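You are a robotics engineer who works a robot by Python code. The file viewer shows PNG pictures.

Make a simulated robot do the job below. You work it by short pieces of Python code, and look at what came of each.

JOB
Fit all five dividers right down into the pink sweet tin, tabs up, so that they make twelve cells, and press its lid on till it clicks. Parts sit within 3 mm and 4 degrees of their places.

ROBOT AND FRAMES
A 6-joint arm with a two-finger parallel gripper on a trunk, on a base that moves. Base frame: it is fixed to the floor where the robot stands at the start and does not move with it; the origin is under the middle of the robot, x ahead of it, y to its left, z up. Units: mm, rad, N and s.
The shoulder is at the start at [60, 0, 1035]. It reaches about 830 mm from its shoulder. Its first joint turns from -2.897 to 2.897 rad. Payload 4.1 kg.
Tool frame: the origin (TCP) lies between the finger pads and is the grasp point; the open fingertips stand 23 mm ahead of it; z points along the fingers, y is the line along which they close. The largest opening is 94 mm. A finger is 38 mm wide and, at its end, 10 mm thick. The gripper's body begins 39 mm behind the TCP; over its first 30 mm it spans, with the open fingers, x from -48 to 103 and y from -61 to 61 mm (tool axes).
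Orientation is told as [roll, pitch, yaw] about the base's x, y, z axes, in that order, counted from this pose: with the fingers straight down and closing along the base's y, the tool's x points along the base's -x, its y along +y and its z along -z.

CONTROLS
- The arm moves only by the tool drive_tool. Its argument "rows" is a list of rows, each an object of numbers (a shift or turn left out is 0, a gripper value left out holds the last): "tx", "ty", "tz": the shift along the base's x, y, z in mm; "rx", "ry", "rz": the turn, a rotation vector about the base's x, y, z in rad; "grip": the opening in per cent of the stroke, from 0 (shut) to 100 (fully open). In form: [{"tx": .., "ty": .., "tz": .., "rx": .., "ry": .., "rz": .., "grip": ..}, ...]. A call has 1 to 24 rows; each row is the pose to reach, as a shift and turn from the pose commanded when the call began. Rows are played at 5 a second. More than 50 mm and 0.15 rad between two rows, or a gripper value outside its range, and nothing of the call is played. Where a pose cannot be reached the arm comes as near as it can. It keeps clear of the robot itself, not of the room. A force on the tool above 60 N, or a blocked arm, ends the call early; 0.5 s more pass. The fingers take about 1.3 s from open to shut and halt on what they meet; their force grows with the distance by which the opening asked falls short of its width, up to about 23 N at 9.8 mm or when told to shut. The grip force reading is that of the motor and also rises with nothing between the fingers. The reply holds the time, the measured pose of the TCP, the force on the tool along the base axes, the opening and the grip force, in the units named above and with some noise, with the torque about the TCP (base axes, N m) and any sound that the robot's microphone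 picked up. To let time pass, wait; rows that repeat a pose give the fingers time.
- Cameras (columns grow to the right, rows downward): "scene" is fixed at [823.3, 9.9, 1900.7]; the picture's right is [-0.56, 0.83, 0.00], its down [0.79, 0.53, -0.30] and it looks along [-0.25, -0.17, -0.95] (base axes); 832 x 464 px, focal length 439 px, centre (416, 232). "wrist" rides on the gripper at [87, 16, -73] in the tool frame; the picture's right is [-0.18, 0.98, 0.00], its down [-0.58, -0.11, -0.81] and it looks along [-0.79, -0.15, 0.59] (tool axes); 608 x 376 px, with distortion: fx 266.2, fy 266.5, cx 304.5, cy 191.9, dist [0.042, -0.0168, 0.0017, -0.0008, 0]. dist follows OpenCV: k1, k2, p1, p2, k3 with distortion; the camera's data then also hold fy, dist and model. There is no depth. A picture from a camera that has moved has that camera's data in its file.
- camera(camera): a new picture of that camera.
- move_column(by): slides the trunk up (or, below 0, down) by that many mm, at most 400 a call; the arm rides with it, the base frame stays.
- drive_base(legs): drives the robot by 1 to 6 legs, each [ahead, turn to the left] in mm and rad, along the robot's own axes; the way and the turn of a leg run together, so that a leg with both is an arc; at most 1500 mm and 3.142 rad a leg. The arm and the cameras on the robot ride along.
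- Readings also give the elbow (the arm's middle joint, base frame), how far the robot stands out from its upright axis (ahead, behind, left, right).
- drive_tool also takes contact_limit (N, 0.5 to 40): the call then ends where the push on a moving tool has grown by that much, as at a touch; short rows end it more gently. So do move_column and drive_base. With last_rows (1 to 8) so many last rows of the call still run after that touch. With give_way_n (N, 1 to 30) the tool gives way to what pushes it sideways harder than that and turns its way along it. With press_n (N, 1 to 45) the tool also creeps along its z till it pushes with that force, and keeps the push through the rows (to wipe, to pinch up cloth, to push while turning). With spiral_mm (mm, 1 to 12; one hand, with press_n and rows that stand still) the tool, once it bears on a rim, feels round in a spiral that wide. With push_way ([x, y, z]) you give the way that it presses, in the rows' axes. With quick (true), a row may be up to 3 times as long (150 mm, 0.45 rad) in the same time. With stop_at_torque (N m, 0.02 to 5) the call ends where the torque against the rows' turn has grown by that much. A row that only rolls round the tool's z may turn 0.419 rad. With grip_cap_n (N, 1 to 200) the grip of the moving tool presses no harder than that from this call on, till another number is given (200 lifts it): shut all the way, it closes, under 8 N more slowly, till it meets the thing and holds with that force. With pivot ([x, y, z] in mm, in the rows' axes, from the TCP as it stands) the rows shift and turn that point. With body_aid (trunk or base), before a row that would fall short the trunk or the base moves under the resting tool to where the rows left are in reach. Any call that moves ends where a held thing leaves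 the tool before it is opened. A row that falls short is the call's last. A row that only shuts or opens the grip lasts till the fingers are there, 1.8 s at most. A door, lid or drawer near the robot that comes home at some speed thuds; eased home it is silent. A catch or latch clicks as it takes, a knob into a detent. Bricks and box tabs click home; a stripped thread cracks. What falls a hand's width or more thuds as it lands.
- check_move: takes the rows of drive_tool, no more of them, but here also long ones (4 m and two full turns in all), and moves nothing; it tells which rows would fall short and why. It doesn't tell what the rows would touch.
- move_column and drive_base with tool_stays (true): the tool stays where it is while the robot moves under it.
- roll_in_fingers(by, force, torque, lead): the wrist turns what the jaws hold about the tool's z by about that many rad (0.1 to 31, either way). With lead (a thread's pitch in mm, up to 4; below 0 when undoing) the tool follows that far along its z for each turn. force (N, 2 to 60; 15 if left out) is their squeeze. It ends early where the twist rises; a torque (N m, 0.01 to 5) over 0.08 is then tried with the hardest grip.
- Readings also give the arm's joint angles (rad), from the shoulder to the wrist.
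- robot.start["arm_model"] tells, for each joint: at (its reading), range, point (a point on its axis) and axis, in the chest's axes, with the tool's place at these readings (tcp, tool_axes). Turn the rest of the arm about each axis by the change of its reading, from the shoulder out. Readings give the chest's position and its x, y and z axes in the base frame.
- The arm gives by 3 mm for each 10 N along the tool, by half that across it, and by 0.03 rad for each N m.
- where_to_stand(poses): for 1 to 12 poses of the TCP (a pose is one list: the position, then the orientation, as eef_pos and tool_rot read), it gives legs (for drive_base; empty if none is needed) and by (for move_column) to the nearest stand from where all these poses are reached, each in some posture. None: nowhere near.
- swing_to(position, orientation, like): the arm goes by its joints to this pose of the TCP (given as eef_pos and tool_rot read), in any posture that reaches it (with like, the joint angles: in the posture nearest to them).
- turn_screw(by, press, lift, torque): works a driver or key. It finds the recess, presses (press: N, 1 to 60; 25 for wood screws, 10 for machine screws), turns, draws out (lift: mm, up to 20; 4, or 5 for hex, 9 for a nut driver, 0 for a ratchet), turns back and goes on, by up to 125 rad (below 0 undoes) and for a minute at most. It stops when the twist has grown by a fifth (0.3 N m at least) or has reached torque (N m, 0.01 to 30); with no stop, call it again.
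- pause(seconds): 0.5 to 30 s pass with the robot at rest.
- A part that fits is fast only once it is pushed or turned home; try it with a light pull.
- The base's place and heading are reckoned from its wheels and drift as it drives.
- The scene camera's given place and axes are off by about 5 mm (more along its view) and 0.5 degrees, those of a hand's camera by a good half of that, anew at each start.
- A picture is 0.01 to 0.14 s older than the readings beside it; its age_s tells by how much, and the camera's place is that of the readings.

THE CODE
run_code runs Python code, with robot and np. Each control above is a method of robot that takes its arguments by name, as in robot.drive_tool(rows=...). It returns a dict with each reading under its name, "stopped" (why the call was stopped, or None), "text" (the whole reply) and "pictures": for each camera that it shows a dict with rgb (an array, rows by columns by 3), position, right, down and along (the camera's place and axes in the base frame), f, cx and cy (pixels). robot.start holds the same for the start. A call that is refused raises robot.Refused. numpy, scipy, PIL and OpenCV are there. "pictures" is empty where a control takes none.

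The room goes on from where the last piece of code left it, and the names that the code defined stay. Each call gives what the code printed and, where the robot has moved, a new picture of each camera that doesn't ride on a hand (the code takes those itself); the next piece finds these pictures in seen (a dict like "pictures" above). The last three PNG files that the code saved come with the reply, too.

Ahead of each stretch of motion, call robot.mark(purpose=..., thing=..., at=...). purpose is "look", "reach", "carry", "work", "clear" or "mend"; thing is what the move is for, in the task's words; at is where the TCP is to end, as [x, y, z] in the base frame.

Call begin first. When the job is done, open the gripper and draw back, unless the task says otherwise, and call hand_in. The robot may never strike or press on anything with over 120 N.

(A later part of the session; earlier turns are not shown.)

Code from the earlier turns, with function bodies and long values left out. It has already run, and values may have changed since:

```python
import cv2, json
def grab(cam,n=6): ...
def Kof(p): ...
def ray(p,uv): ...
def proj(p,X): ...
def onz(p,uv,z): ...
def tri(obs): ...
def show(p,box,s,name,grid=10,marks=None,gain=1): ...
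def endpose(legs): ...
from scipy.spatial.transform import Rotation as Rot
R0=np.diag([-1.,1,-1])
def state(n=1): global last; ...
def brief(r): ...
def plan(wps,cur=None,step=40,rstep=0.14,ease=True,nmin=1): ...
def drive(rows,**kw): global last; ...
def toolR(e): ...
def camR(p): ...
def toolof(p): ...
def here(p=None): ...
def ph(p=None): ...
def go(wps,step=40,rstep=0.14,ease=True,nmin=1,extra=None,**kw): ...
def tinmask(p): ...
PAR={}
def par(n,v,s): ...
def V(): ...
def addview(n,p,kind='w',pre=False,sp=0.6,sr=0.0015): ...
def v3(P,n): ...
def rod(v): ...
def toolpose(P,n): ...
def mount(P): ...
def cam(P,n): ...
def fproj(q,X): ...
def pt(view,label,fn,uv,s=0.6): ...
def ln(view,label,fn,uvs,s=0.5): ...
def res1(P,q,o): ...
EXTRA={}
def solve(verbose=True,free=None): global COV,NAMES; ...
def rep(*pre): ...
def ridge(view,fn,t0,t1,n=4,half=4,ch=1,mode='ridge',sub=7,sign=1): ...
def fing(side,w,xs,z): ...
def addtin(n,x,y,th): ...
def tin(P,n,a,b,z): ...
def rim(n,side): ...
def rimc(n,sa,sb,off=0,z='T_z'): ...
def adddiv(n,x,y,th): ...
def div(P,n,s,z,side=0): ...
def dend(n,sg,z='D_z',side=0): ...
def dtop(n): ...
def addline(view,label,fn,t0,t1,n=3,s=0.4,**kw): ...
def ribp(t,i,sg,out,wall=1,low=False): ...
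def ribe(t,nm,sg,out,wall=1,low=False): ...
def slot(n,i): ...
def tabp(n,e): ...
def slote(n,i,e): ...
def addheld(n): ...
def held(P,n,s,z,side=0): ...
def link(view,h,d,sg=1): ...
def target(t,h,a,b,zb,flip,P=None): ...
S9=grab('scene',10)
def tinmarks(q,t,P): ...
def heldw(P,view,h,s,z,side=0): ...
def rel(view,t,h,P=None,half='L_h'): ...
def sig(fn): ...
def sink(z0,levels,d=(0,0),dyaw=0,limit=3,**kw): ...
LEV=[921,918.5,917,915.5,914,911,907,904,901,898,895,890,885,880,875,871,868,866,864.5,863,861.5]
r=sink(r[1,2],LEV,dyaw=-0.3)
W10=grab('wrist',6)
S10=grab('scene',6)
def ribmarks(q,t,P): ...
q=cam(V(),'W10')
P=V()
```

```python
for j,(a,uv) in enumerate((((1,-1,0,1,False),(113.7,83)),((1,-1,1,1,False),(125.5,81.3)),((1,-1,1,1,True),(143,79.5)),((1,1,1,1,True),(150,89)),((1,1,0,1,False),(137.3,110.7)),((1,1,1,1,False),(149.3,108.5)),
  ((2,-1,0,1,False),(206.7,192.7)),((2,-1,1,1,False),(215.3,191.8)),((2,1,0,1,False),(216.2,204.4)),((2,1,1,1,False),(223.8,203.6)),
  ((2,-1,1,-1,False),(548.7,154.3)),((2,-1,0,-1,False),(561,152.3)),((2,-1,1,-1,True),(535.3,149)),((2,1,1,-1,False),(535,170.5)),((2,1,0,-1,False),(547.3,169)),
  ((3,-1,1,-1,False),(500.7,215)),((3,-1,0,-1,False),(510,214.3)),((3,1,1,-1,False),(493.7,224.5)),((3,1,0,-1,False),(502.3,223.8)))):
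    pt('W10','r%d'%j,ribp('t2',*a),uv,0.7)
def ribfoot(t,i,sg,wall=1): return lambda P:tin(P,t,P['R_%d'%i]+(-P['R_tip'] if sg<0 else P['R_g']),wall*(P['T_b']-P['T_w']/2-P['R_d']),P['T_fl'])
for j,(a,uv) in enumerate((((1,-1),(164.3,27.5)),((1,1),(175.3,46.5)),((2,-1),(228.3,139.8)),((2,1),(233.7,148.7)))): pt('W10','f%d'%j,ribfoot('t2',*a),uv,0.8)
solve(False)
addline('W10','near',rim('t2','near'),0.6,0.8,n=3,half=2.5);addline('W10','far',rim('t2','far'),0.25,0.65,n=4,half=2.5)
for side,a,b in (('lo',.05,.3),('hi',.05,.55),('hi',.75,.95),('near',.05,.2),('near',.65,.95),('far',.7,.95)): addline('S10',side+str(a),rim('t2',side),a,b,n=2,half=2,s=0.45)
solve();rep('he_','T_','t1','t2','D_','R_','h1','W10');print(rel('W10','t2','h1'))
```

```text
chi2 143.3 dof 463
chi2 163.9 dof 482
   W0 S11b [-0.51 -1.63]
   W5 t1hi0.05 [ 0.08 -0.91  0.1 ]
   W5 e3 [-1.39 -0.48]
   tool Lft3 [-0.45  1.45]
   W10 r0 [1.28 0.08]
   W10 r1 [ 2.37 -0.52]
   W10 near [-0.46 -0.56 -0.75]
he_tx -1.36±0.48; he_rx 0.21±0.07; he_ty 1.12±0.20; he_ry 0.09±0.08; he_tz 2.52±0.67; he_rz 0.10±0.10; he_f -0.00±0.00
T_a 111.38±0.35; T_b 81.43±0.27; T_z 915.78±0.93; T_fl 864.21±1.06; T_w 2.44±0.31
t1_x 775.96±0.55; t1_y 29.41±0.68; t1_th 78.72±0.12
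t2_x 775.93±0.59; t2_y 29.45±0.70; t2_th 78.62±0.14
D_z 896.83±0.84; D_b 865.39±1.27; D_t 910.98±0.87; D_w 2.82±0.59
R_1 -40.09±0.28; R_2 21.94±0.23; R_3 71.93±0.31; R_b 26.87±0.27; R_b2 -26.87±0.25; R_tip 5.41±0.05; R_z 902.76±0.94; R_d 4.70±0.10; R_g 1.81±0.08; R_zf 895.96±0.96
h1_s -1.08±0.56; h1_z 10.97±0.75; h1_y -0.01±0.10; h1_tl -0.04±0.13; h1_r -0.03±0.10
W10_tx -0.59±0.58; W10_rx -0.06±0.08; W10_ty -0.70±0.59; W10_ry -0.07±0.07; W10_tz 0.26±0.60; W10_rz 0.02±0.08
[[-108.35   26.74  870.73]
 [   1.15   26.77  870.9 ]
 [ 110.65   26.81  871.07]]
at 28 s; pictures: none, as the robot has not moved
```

```python
robot.mark(purpose='work',thing='first long divider',at=[802,26,906])
r=sink(870.9,[869,867.5,866,865,864,863,862,861,860,859],limit=12)
W11=grab('wrist',6)
addview('W11',W11,sp=1.2);P=V();q=cam(P,'W11')
show(W11,(60,0,608,250),2.6,'a.png',grid=20,marks=ribmarks(q,'t2',P)+[fproj(cam(P,'tool'),held(P,'h1',P['K_1']+e*P['K_f'],P['D_z'])) for e in (-1,1)])
```

```text
stop: stopped in row 10: the force on the tool changed by as much as was asked; the commanded pose now lies on the row's line, as far along as the tool got | t 30.8 pos [803.1, 26.5, 908.2] rot [-0.06, -0.11, 78.61] F [-1.0, 0.1, 1.0] T [0.11, -0.02, 0.02] w 2.2 gf 22.5
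    joints allow a turn about the tool's z of: [4.189, -1.571]
    stopped in row 10: the force on the tool changed by as much as was asked; the commanded pose now lies on the row's line, as far along as the tool got
here [801.81  26.6  908.03] [-0.12  0.   78.62]
at 31 s; pictures: scene, a.png
```

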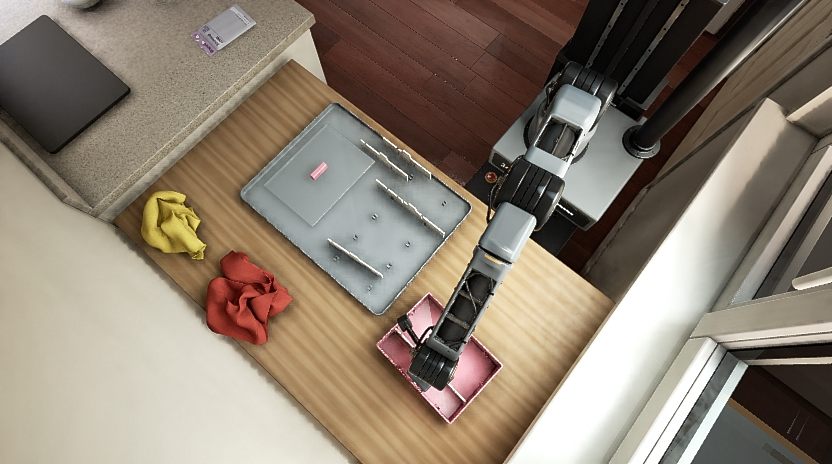

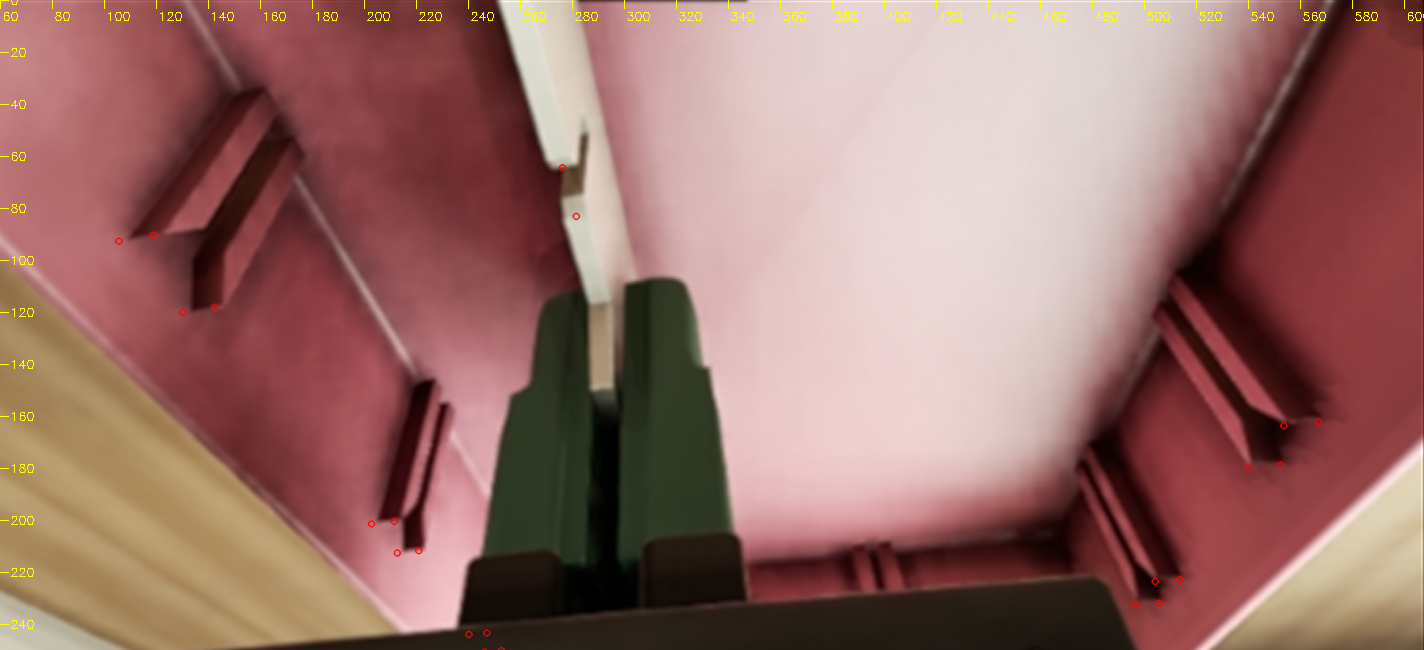

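```python
r=drive([dict(tz=0.)]*5,press_n=20);ph()
W12=grab('wrist',6)
def flow(A,B,pts,w=9):
    a=np.clip(A['rgb'].mean(2)*1.5,0,255).astype(np.uint8);b=np.clip(B['rgb'].mean(2)*1.5,0,255).astype(np.uint8)
    p=np.array(pts,np.float32).reshape(-1,1,2)
    q,st,_=cv2.calcOpticalFlowPyrLK(a,b,p,None,winSize=(2*w+1,2*w+1),maxLevel=2)
    return q.reshape(-1,2)
pts=[(139,117),(220,210),(140,88),(545,176),(277,70)]
print(flow(W11,W12,pts)-pts)
pts=[(143,109),(220,203),(143,80),(541,168),(277,70)]
print(flow(W10,W11,pts)-pts)
```

```text
stop: None | t 32.0 pos [802.9, 26.8, 908.1] rot [-0.57, 0.06, 78.55] F [-2.7, -3.4, 20.3] T [-0.05, 0.11, 0.05] w 2.2 gf 22.9
    mean force: [-1.46, -1.75, 15.27]
    joints allow a turn about the tool's z of: [4.189, -1.571]
here [802.69  26.87 908.24] [-0.61  0.09 78.62]
[[-0.32 -1.18]
 [-0.56 -0.55]
 [-0.22 -1.29]
 [ 1.02  1.27]
 [ 0.15  0.04]]
[[-4.26  9.38]
 [-1.12  7.36]
 [-3.96  8.18]
 [ 6.07  8.43]
 [ 0.13 -0.1 ]]
at 32 s; pictures: scene
```

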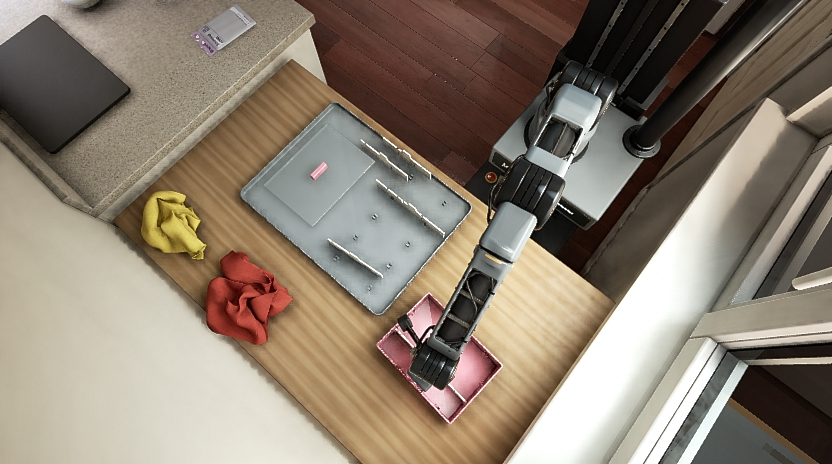

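```python
def leave(unload,grip,wps,step=40,**kw):
    """ease the push, open, then follow the path"""
    cur=here();rows=plan(wps,cur=cur,step=step)
    for r_ in rows: r_['tz']+=unload
    pre=[dict(tz=unload*0.7),dict(tz=unload*0.7,grip=grip)]
    assert len(rows)<=22,len(rows)
    r=drive(pre+rows,**kw);ph();return r
robot.mark(purpose='clear',thing='first long divider',at=[802,27,960])
h=here()['eef_pos']
leave(6,15,[([h[0],h[1],958],78.6,15)],step=22)
robot.mark(purpose='reach',thing='second long divider',at=[521,-221,908])
go([([770,0,972],79.3,20),([540,-205,962],83.6,20),([520.8,-221,946],84,20)])
W13=grab('wrist',6);S13=grab('scene',8);addview('W13',W13,sp=1.0);addview('S13',S13,'s');P=V();q=cam(P,'W13')
mk=[fproj(q,f(P)) for f in (slote('L1',2,-1),slote('L1',2,1),slote('L1',1,-1),slote('L1',1,1),tabp('L1',-1),tabp('L1',1),dend('L1',1),dend('S1',1))]
show(W13,(220,0,420,250),4.5,'a.png',marks=mk);show(S13,(365,280,515,435),7,'b.png')
```

```text
stop: None | t 34.1 pos [802.5, 25.9, 953.7] rot [0.34, -0.34, 78.72] F [0.3, 0.3, 0.2] T [0.01, 0.02, -0.06] w 14.6 gf 0.1
    joints allow a turn about the tool's z of: [4.189, -1.571]
here [801.56  26.41 952.78] [ 0.47 -0.4  78.56]
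stop: None | t 36.6 pos [518.5, -219.7, 946.7] rot [-0.06, 0.17, 83.94] F [0.7, 0.7, -0.1] T [-0.02, 0.03, 0.02] w 18.5 gf 0.2
    joints allow a turn about the tool's z of: [4.887, -0.873]
here [ 519.82 -220.07  945.41] [-0.07  0.14 83.91]
at 37 s; pictures: scene, a.png, b.png
```

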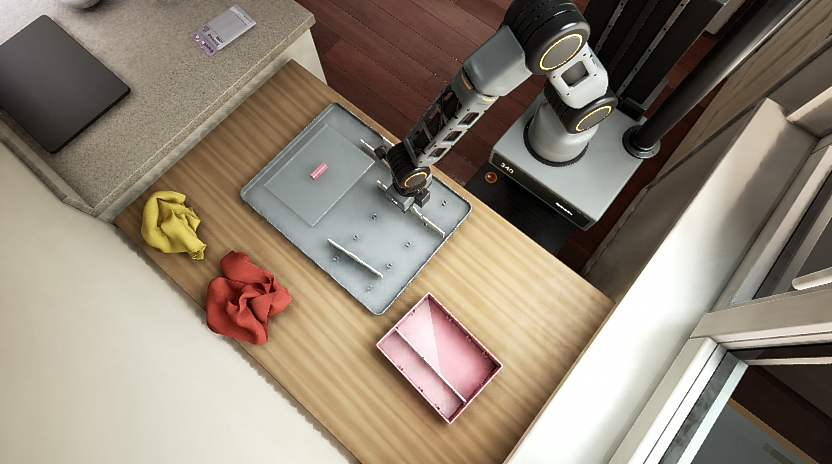

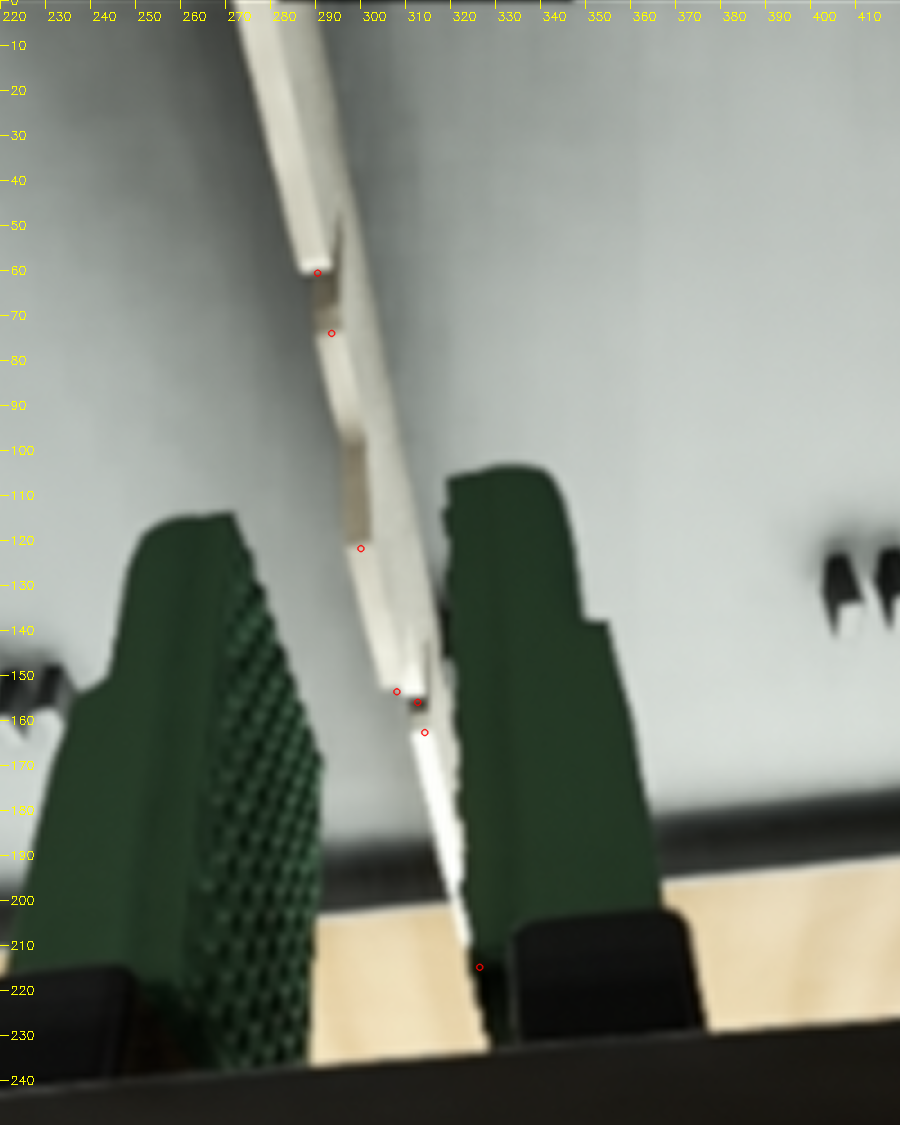

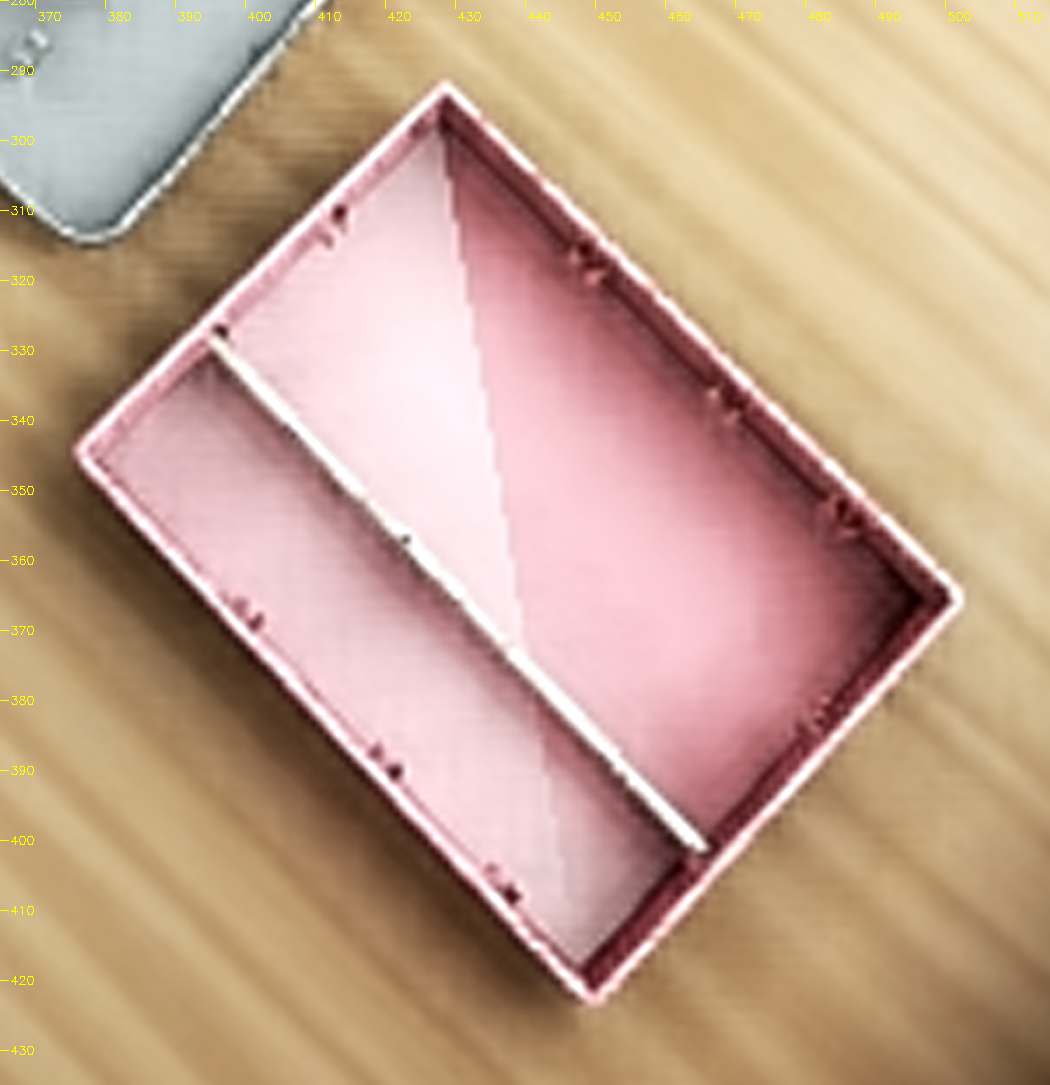

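```python
for l,fn,uv in (('a',slote('L1',2,-1),(290,60.5)),('b',slote('L1',2,1),(293,73.7)),('c',tabp('L1',-1),(299.3,120.8)),('d',tabp('L1',1),(307,153)),('e',slote('L1',1,-1),(311.8,154.8)),('f',slote('L1',1,1),(313.2,161.8))): pt('W13',l,fn,uv,0.6)
for side in ('lo','far','near','hi'): addline('S13',side,rim('t2',side),0.06,0.94,n=4,half=2.5,s=0.4)
solve(False);rep('L1','W13','t2')
def cur_of(view):
    t,Rt=toolpose(V(),view);return dict(eef_pos=t,tool_rot=Rot.from_matrix(Rt@R0).as_euler('xyz'))
def gov(view,wps,step=40,rstep=0.14,ease=True,extra=None,**kw):
    rows=plan(wps,cur=cur_of(view),step=step,rstep=rstep,ease=ease)
    if extra: rows+=[dict(rows[-1],**e) for e in extra]
    assert len(rows)<=24,len(rows)
    r=drive(rows,**kw);ph();return r
P=V();print(cur_of('W13'))
gov('W13',[([P['L1_x'],P['L1_y'],908.5],np.degrees(P['L1_th']),20)],step=15,contact_limit=5)
W14=grab('wrist',6);addview('W14',W14,sp=1.0);P=V();q=cam(P,'W14')
mk=[fproj(q,f(P)) for f in (slote('L1',2,-1),slote('L1',2,1),slote('L1',1,-1),slote('L1',1,1),tabp('L1',-1),tabp('L1',1))]
show(W14,(220,0,420,250),4.5,'a.png',marks=mk);print(np.array(mk).reshape(-1,2))
```

```text
chi2 166.9 dof 510
L1_x 521.06±0.53; L1_y -220.88±0.69; L1_th 83.81±0.20; L1_ln 0.37±0.85
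W13_tx -0.32±0.54; W13_rx 0.01±0.09; W13_ty -0.14±0.62; W13_ry 0.00±0.09; W13_tz 0.76±0.68; W13_rz 0.01±0.08
t2_x 775.98±0.55; t2_y 29.40±0.67; t2_th 78.63±0.13
{'eef_pos': array([ 519.5 , -220.21,  946.17]), 'tool_rot': array([-0.  ,  0.  ,  1.46])}
stop: None | t 38.5 pos [522.3, -220.9, 907.8] rot [-0.06, 0.29, 83.94] F [0.1, 0.9, 0.4] T [-0.02, -0.01, 0.0] w 18.5 gf 0.1
    joints allow a turn about the tool's z of: [4.887, -0.873]
here [ 522.64 -222.05  907.92] [-0.04  0.19 83.86]
[[295.54 115.82]
 [298.99 129.06]
 [319.05 205.98]
 [320.62 212.01]
 [306.28 183.07]
 [314.71 211.77]]
at 39 s; pictures: scene, a.png
```

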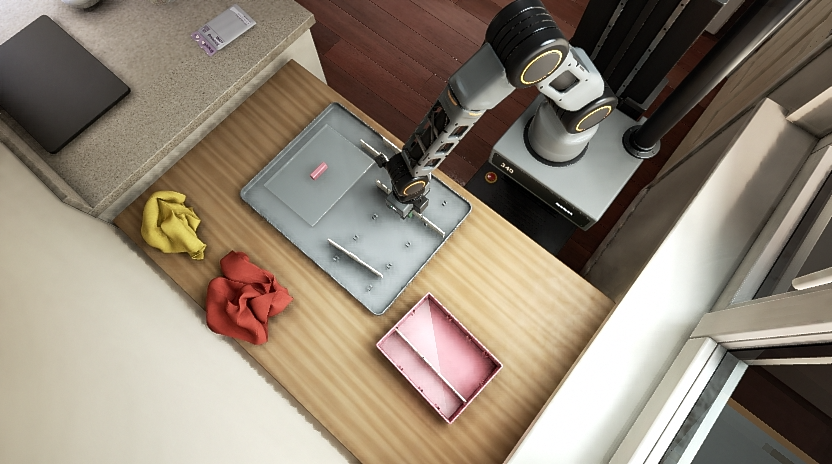

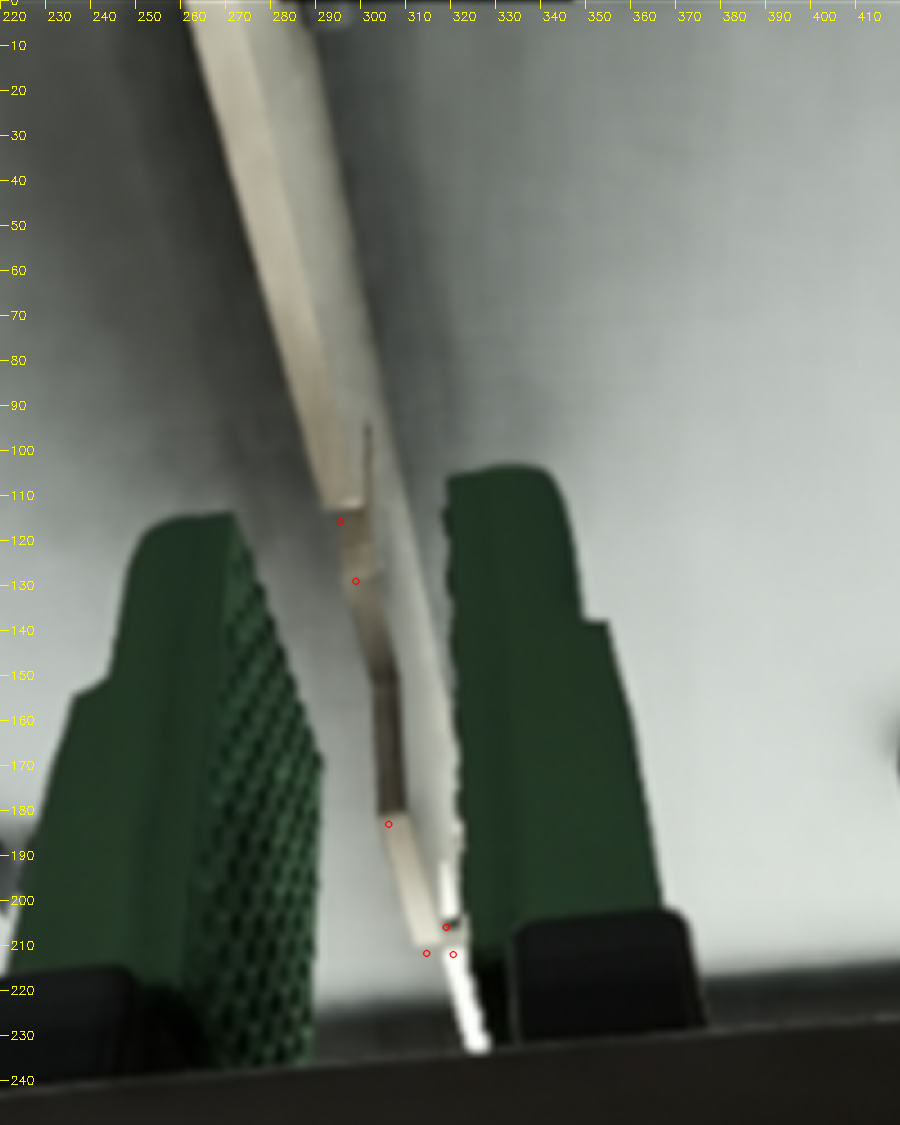

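```python
for l,fn,uv in (('a',slote('L1',2,-1),(296.3,113.2)),('c',tabp('L1',-1),(307,180.7)),('d',tabp('L1',1),(315,210)),('e',slote('L1',1,-1),(319.7,204)),('f',slote('L1',1,1),(321,210.5))): pt('W14',l,fn,uv,0.6)
solve(False);P=V();print(cur_of('W14'),P['L1_x'],P['L1_y'])
gov('W14',[([P['L1_x']+0.2,P['L1_y'],908.5],np.degrees(P['L1_th']),20)],ease=False,extra=[dict(grip=0)])
W15=grab('wrist',6);addview('W15',W15,sp=1.0);P=V();q=cam(P,'W15')
mk=[fproj(q,f(P)) for f in (slote('L1',2,-1),slote('L1',2,1),tabp('L1',-1))]
show(W15,(240,60,340,200),8,'a.png',marks=mk,gain=1.5);print(np.array(mk).reshape(-1,2))
```

```text
chi2 168.4 dof 520
{'eef_pos': array([ 522.97, -221.66,  908.49]), 'tool_rot': array([-0.  ,  0.  ,  1.46])} 520.9572600688996 -220.98786560439612
stop: None | t 39.4 pos [521.4, -221.8, 907.1] rot [-0.06, 0.17, 83.71] F [0.6, 0.3, -0.1] T [0.02, -0.02, 0.02] w 2.4 gf 23.2
    joints allow a turn about the tool's z of: [4.887, -0.873]
here [ 521.33 -220.93  908.28] [-0.05  0.15 83.81]
[[291.38 113.07]
 [295.08 126.52]
 [302.54 180.85]]
at 39 s; pictures: scene, a.png
```

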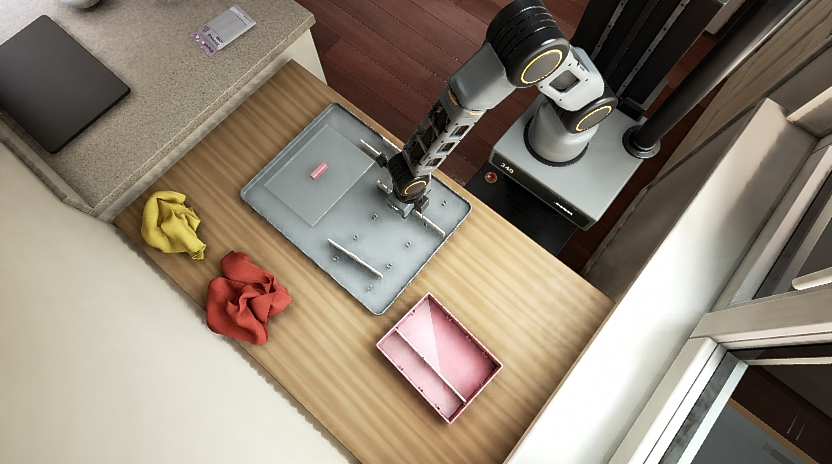

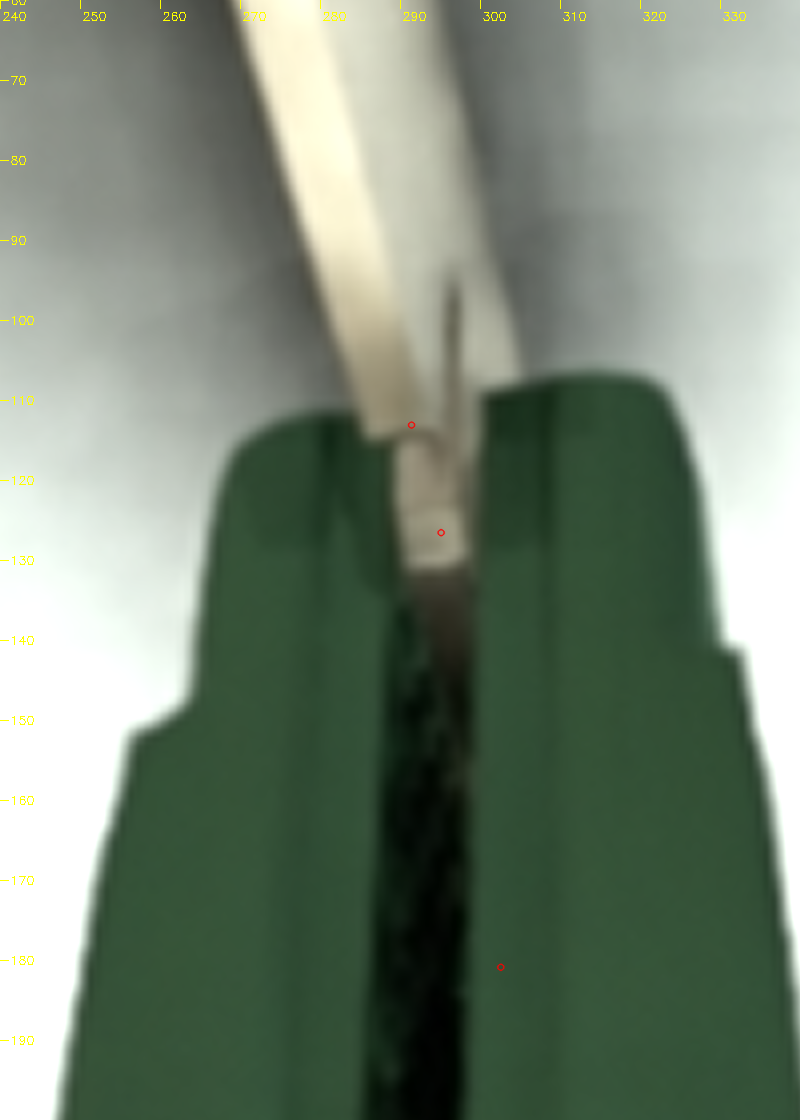

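```python
addheld('h2')
pt('tool','h2a',lambda P:held(P,'h2',-P['K_2']-P['K_f'],P['D_z']),(290,114.3),.6)
EXTRA['h2']=link('W15','h2','L1')
solve(False);rep('h2','h1');P=V()
X,yaw=target('t2','h2',0,-P['R_b'],P['T_z']+8,-180);print(X,yaw)
robot.mark(purpose='carry',thing='second long divider',at=[float(v) for v in target('t2','h2',0,-P['R_b'],P['T_fl'],-180)[0]])
h=here()['eef_pos']
go([(h+[0,0,22],83.8,0),(h+[2,2,55],83.8,0),([535,-205,982],72,0)],step=25)
go([([725,10,985],-85,0),(X,yaw,0)],step=30,rstep=0.135)
W16=grab('wrist',8);S16=grab('scene',10);addview('W16',W16,sp=1.2);addview('S16',S16,'s')
P=V();q=cam(P,'W16')
show(W16,(60,0,560,250),2.8,'a.png',grid=20,marks=ribmarks(q,'t2',P)+[fproj(q,f(P)) for f in [rimc('t2',-1,1),rimc('t2',-1,-1)]])
q=cam(P,'S16');show(S16,(365,280,515,435),8,'b.png',marks=[fproj(q,heldw(P,'W16','h2',e*P['L_h'],P['D_z'])) for e in (-1,1)])
```

```text
chi2 169.1 dof 526
h2_s -0.05±0.72; h2_z 11.25±0.96; h2_y -0.03±0.11; h2_tl -0.10±0.14; h2_r 0.01±0.11
h1_s -1.13±0.54; h1_z 10.98±0.74; h1_y -0.00±0.10; h1_tl -0.04±0.13; h1_r -0.03±0.10
[749.64  34.64 966.46] -101.37187906170725
stop: None | t 40.9 pos [535.4, -203.9, 981.6] rot [0.23, 0.0, 72.36] F [0.4, -0.7, -0.7] T [0.01, 0.03, 0.0] w 2.4 gf 22.9
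    joints allow a turn about the tool's z of: [4.712, -1.222]
here [ 534.3  -204.71  982.06] [ 0.2   0.06 72.39]
stop: None | t 46.2 pos [750.6, 36.1, 965.1] rot [0.11, -0.11, -101.64] F [-0.1, 0.4, -1.9] T [0.0, 0.0, -0.01] w 2.4 gf 23.3
    joints allow a turn about the tool's z of: [1.047, -4.887]
here [752.19  34.84 965.45] [   0.03   -0.1  -101.57]
at 46 s; pictures: scene, a.png, b.png
```

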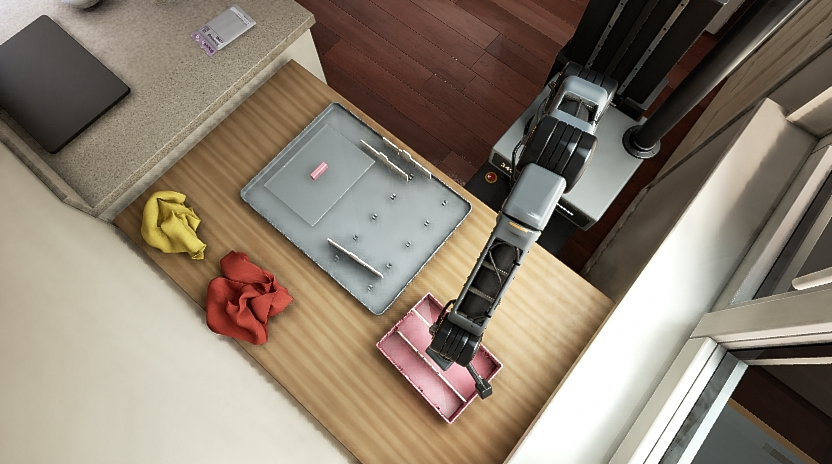

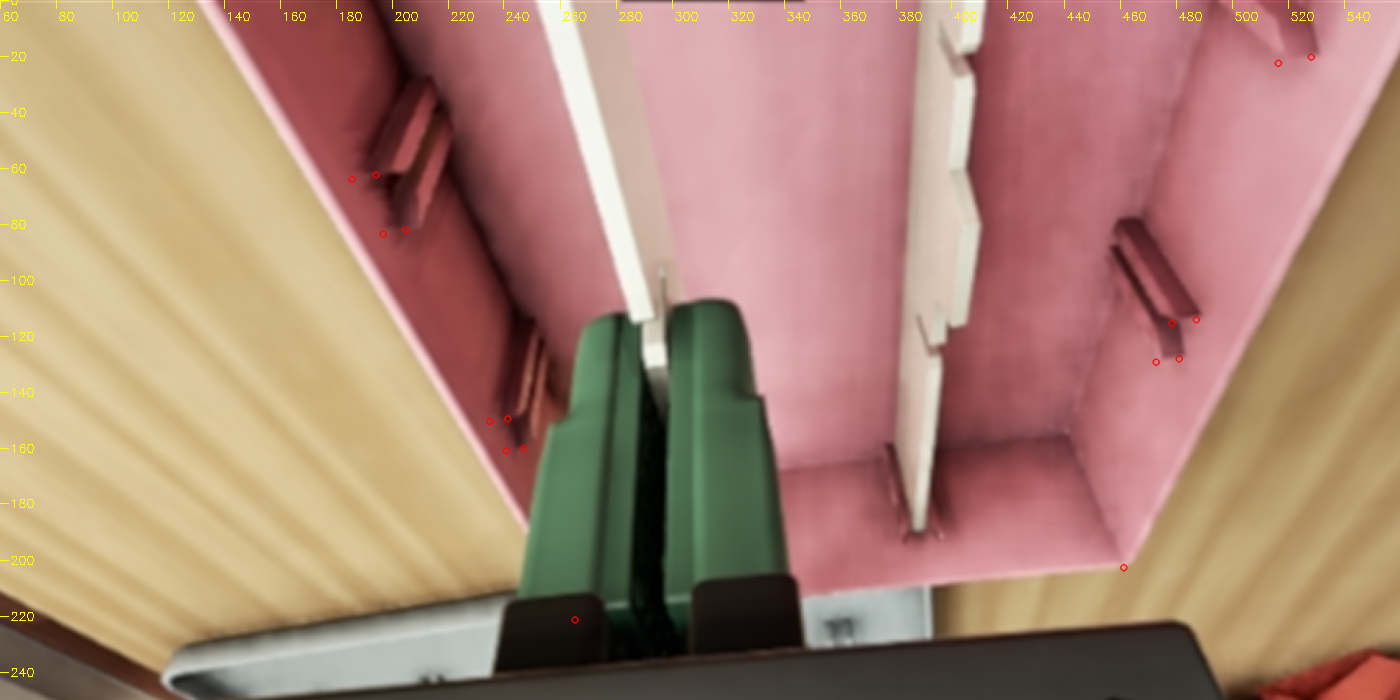

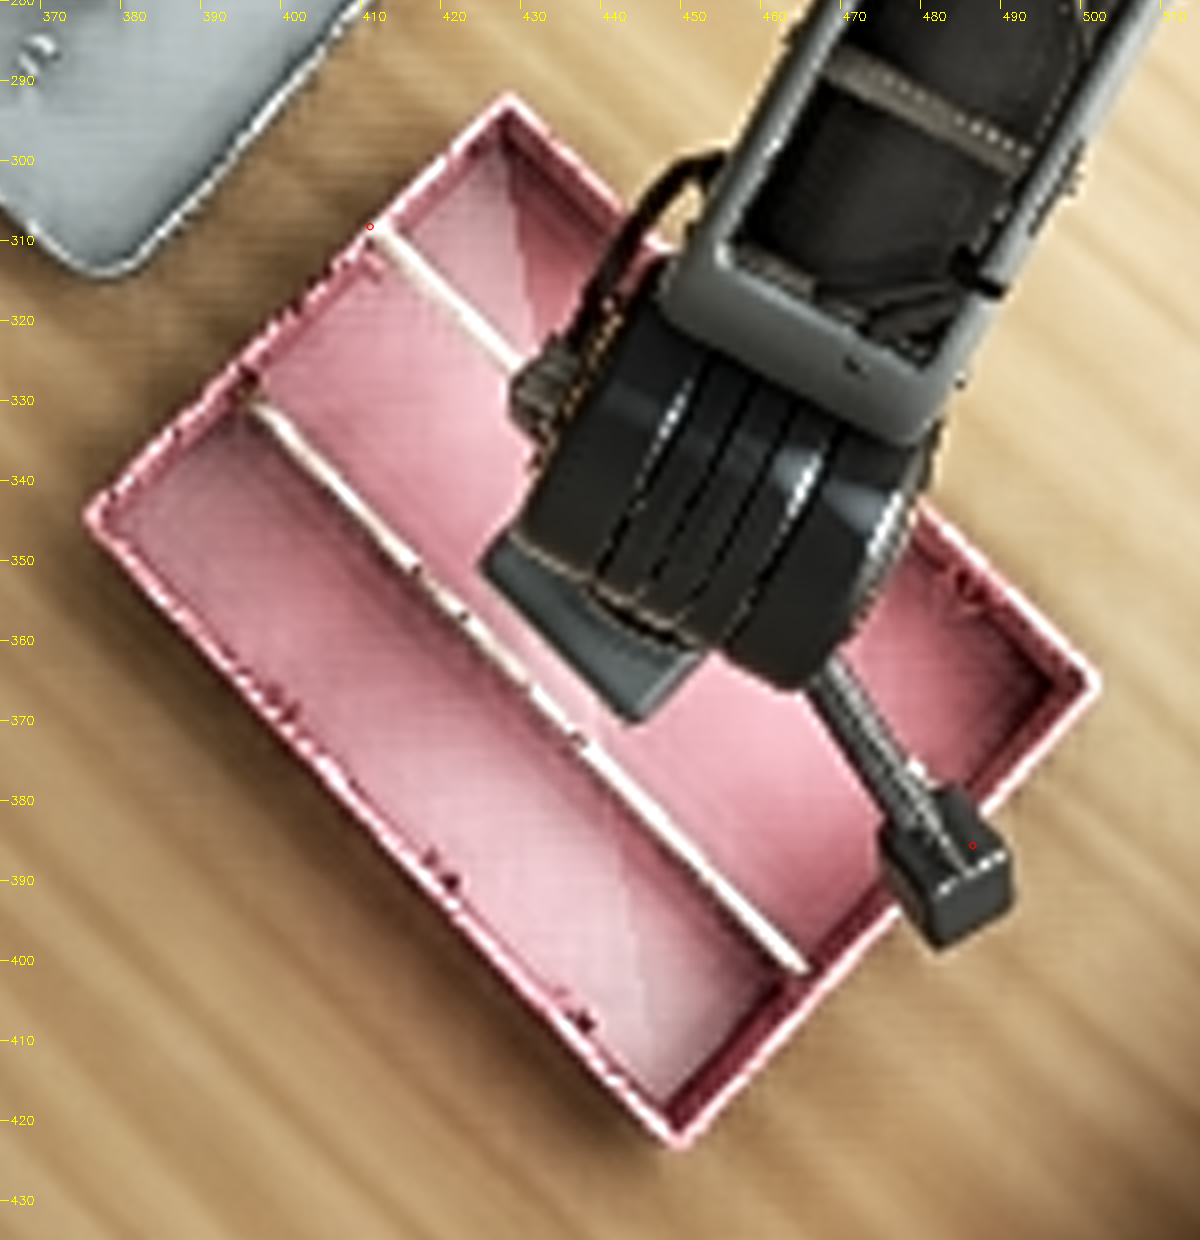

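```python
show(W16,(170,15,270,175),7,'a.png',gain=1.5);show(W16,(365,0,500,210),6,'b.png')
show(S16,(398,295,433,330),24,'c.png',marks=[fproj(q,heldw(P,'W16','h2',e*P['L_h'],P['D_z'])) for e in (-1,1)]+tinmarks(q,'t2',P))
```

```text
at 46 s; pictures: a.png, b.png, c.png
```

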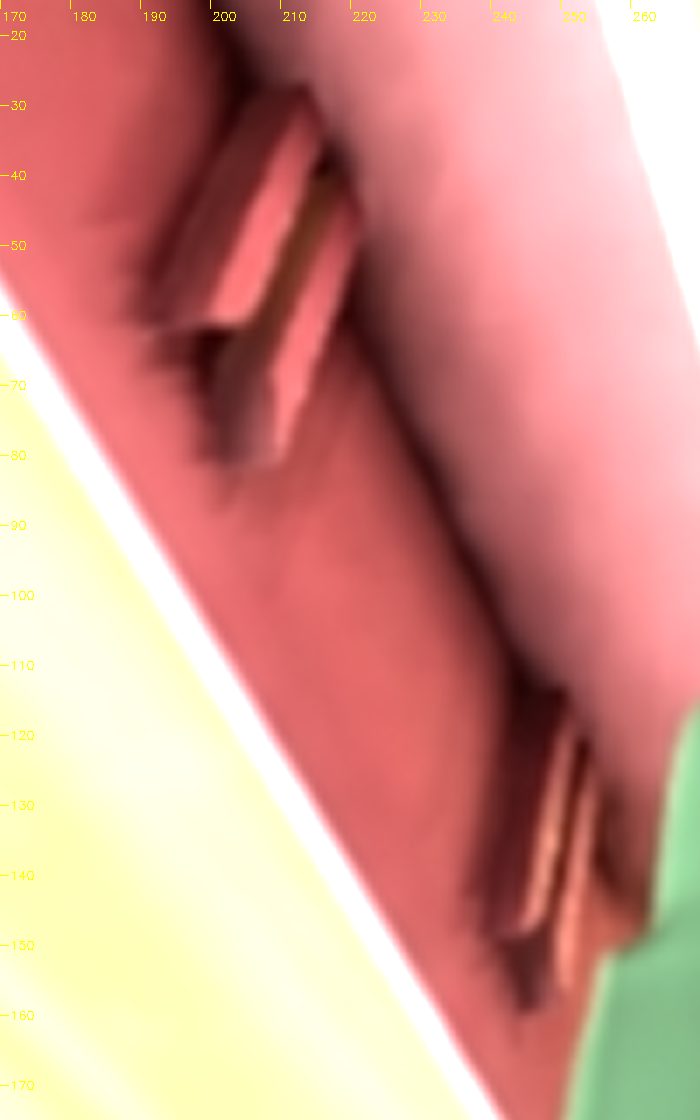

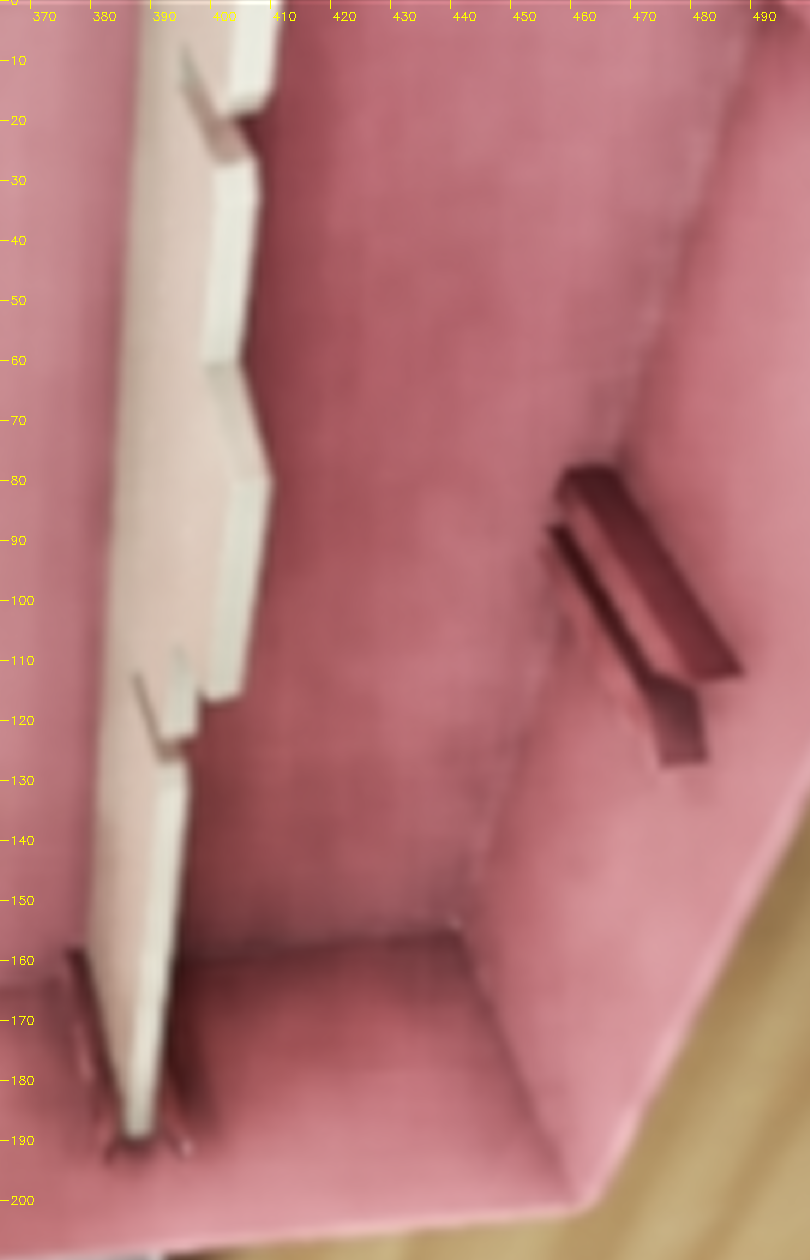

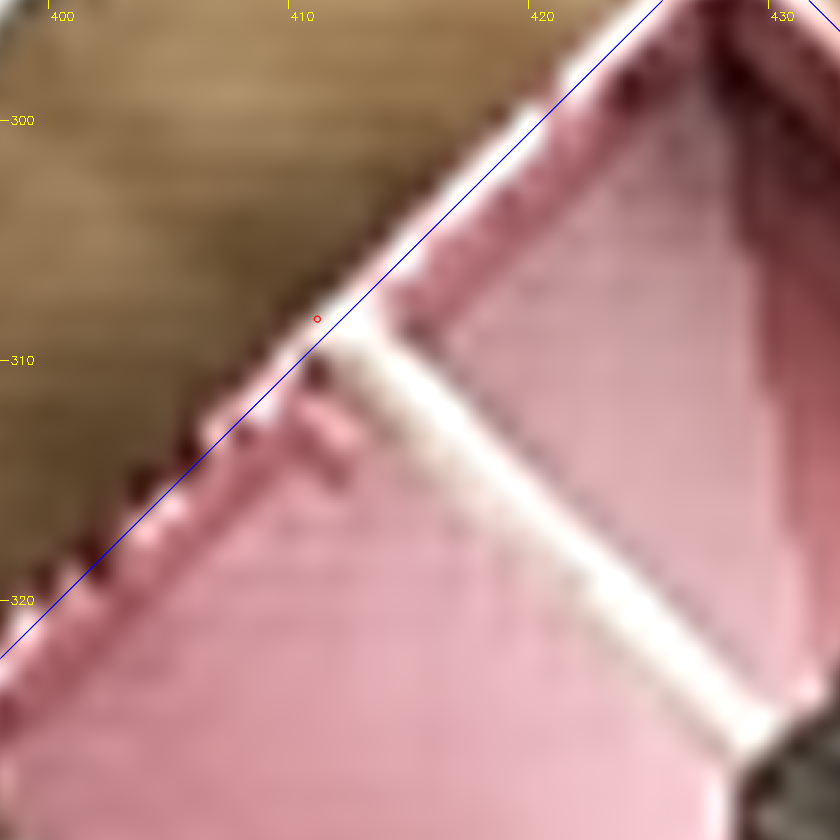

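```python
for j,(a,uv) in enumerate((((2,1,0,-1,False),(190.5,62.3)),((2,1,1,-1,False),(199.3,60.8)),((2,1,1,-1,True),(205,61.3)),((2,-1,1,-1,True),(209,68.5)),((2,-1,1,-1,False),(209.7,80.5)),((2,-1,0,-1,False),(201.3,82)),
  ((1,1,1,-1,False),(244.3,148.6)),((1,-1,1,-1,False),(249.7,158.5)),
  ((1,1,0,1,False),(489.3,112.3)),((1,1,1,1,False),(480.8,113.7)),((1,-1,1,1,False),(475.2,128)),((1,-1,0,1,False),(483,127)))):
    pt('W16','r%d'%j,ribp('t2',*a),uv,0.6)
pt('W16','fl',rimc('t2',-1,1,-1,'T_fl'),(441,155.3),0.8)
par('q1_a',0,0.6);par('q1_b',0,0.4);par('q1_z',0,3)
def seatL(t,n,side,s,z): return lambda P:tin(P,t,s(P)+P[n+'_a'],side*P['R_b']+P[n+'_b'],P[z]+P[n+'_z'])
for l,s,z,uv in (('a',lambda P:P['K_t1'],'D_t',(407.3,80)),('b',lambda P:P['K_t0'],'D_t',(402.3,116.3)),('c',lambda P:P['K_1']+P['K_f'],'D_z',(395.3,122.7)),('d',lambda P:-P['L_h'],'D_z',(388,189.5)),('e',lambda P:P['K_2']+P['K_f'],'D_z',(407.3,15))):
    pt('W16','q'+l,seatL('t2','q1',1,s,z),uv,0.7)
pt('S16','e0',lambda P:heldw(P,'W16','h2',P['L_h'],P['D_z']),(411.7,307.7),0.5)
solve(False)
addline('W16','near',rim('t2','near'),0.3,0.72,n=4,half=2.5);addline('W16','far',rim('t2','far'),0.03,0.5,n=4,half=2.5);addline('W16','lo',rim('t2','lo'),0.72,0.96,n=2,half=2.5)
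solve();rep('he_','T_','t2','D_','L_','R_','h2','q1','W16');r=rel('W16','t2','h2');print(r,sig(lambda P:rel('W16','t2','h2',P)[1]))
```

```text
chi2 193.6 dof 564
chi2 211.6 dof 574
   W5 t1hi0.05 [ 0.08 -0.91  0.11]
   W5 e3 [-1.35 -0.56]
   tool Lft3 [-0.45  1.45]
   W10 r0 [ 1.29 -0.04]
   W10 r1 [ 2.47 -0.65]
   W10 near [-0.43 -0.55 -0.77]
   W16 qe [-0.5   1.55]
   W16 near [-0.31 -0.31 -0.47 -0.79]
he_tx -1.36±0.43; he_rx 0.18±0.06; he_ty 1.09±0.19; he_ry 0.07±0.07; he_tz 2.56±0.64; he_rz 0.10±0.10; he_f -0.00±0.00
T_a 111.34±0.31; T_b 81.40±0.23; T_z 915.68±0.83; T_fl 864.56±0.95; T_w 2.86±0.28
t2_x 776.25±0.48; t2_y 29.22±0.53; t2_th 78.58±0.12
D_z 896.68±0.74; D_b 865.31±1.17; D_t 910.86±0.73; D_w 2.82±0.59
L_h 109.59±0.33
R_1 -39.97±0.23; R_2 21.86±0.18; R_3 71.74±0.27; R_b 26.93±0.24; R_b2 -26.92±0.23; R_tip 5.40±0.05; R_z 902.83±0.84; R_d 4.71±0.09; R_g 1.83±0.07; R_zf 896.15±0.86
h2_s -0.03±0.64; h2_z 11.24±0.90; h2_y -0.03±0.11; h2_tl -0.10±0.14; h2_r 0.02±0.11
q1_a 1.06±0.44; q1_b 0.13±0.27; q1_z 1.25±0.89
W16_tx -1.51±0.55; W16_rx -0.04±0.08; W16_ty 0.47±0.76; W16_ry -0.03±0.08; W16_tz 0.78±0.52; W16_rz 0.02±0.07
[[ 110.38  -26.    923.18]
 [   0.79  -26.24  923.62]
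 [-108.79  -26.48  924.06]] [0.57 0.21 1.39]
at 46 s; pictures: none, as the robot has not moved
```

```python
def ab2xy(t,da,db):
    P=V();c,s=np.cos(P[t+'_th']),np.sin(P[t+'_th']);return np.array([da*c+db*s,da*s-db*c])
LEV=[921,919,917.5,916,914.5,912,908,904,901,898,895,890,885,880,876,872,869]
r=sink(923.6,LEV,d=ab2xy('t2',-0.7,-0.6),limit=4)
if here()['eef_pos'][2]<917:
    robot.mark(purpose='work',thing='second long divider',at=[750,35,908])
    r=drive([dict(tz=0.)]*7,press_n=16);ph()
W17=grab('wrist',6);S17=grab('scene',6)
show(W17,(60,0,608,250),2.6,'a.png',grid=20);show(S17,(365,280,515,435),6,'b.png')
```

```text
stop: None | t 50.1 pos [750.9, 37.0, 911.1] rot [0.11, 0.0, -101.53] F [-0.4, -2.5, 0.4] T [0.05, -0.02, -0.03] w 2.4 gf 23.0
    joints allow a turn about the tool's z of: [1.047, -4.887]
here [750.21  36.5  911.73] [   0.09   -0.03 -101.54]
stop: None | t 51.6 pos [750.5, 36.2, 907.7] rot [0.46, 0.0, -101.53] F [-2.6, -1.5, 15.1] T [-0.06, 0.1, 0.01] w 2.4 gf 23.1
    mean force: [-2.28, -0.92, 12.46]
    joints allow a turn about the tool's z of: [1.047, -4.887]
here [750.83  35.67 908.13] [   0.3    -0.01 -101.37]
at 52 s; pictures: scene, a.png, b.png
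```

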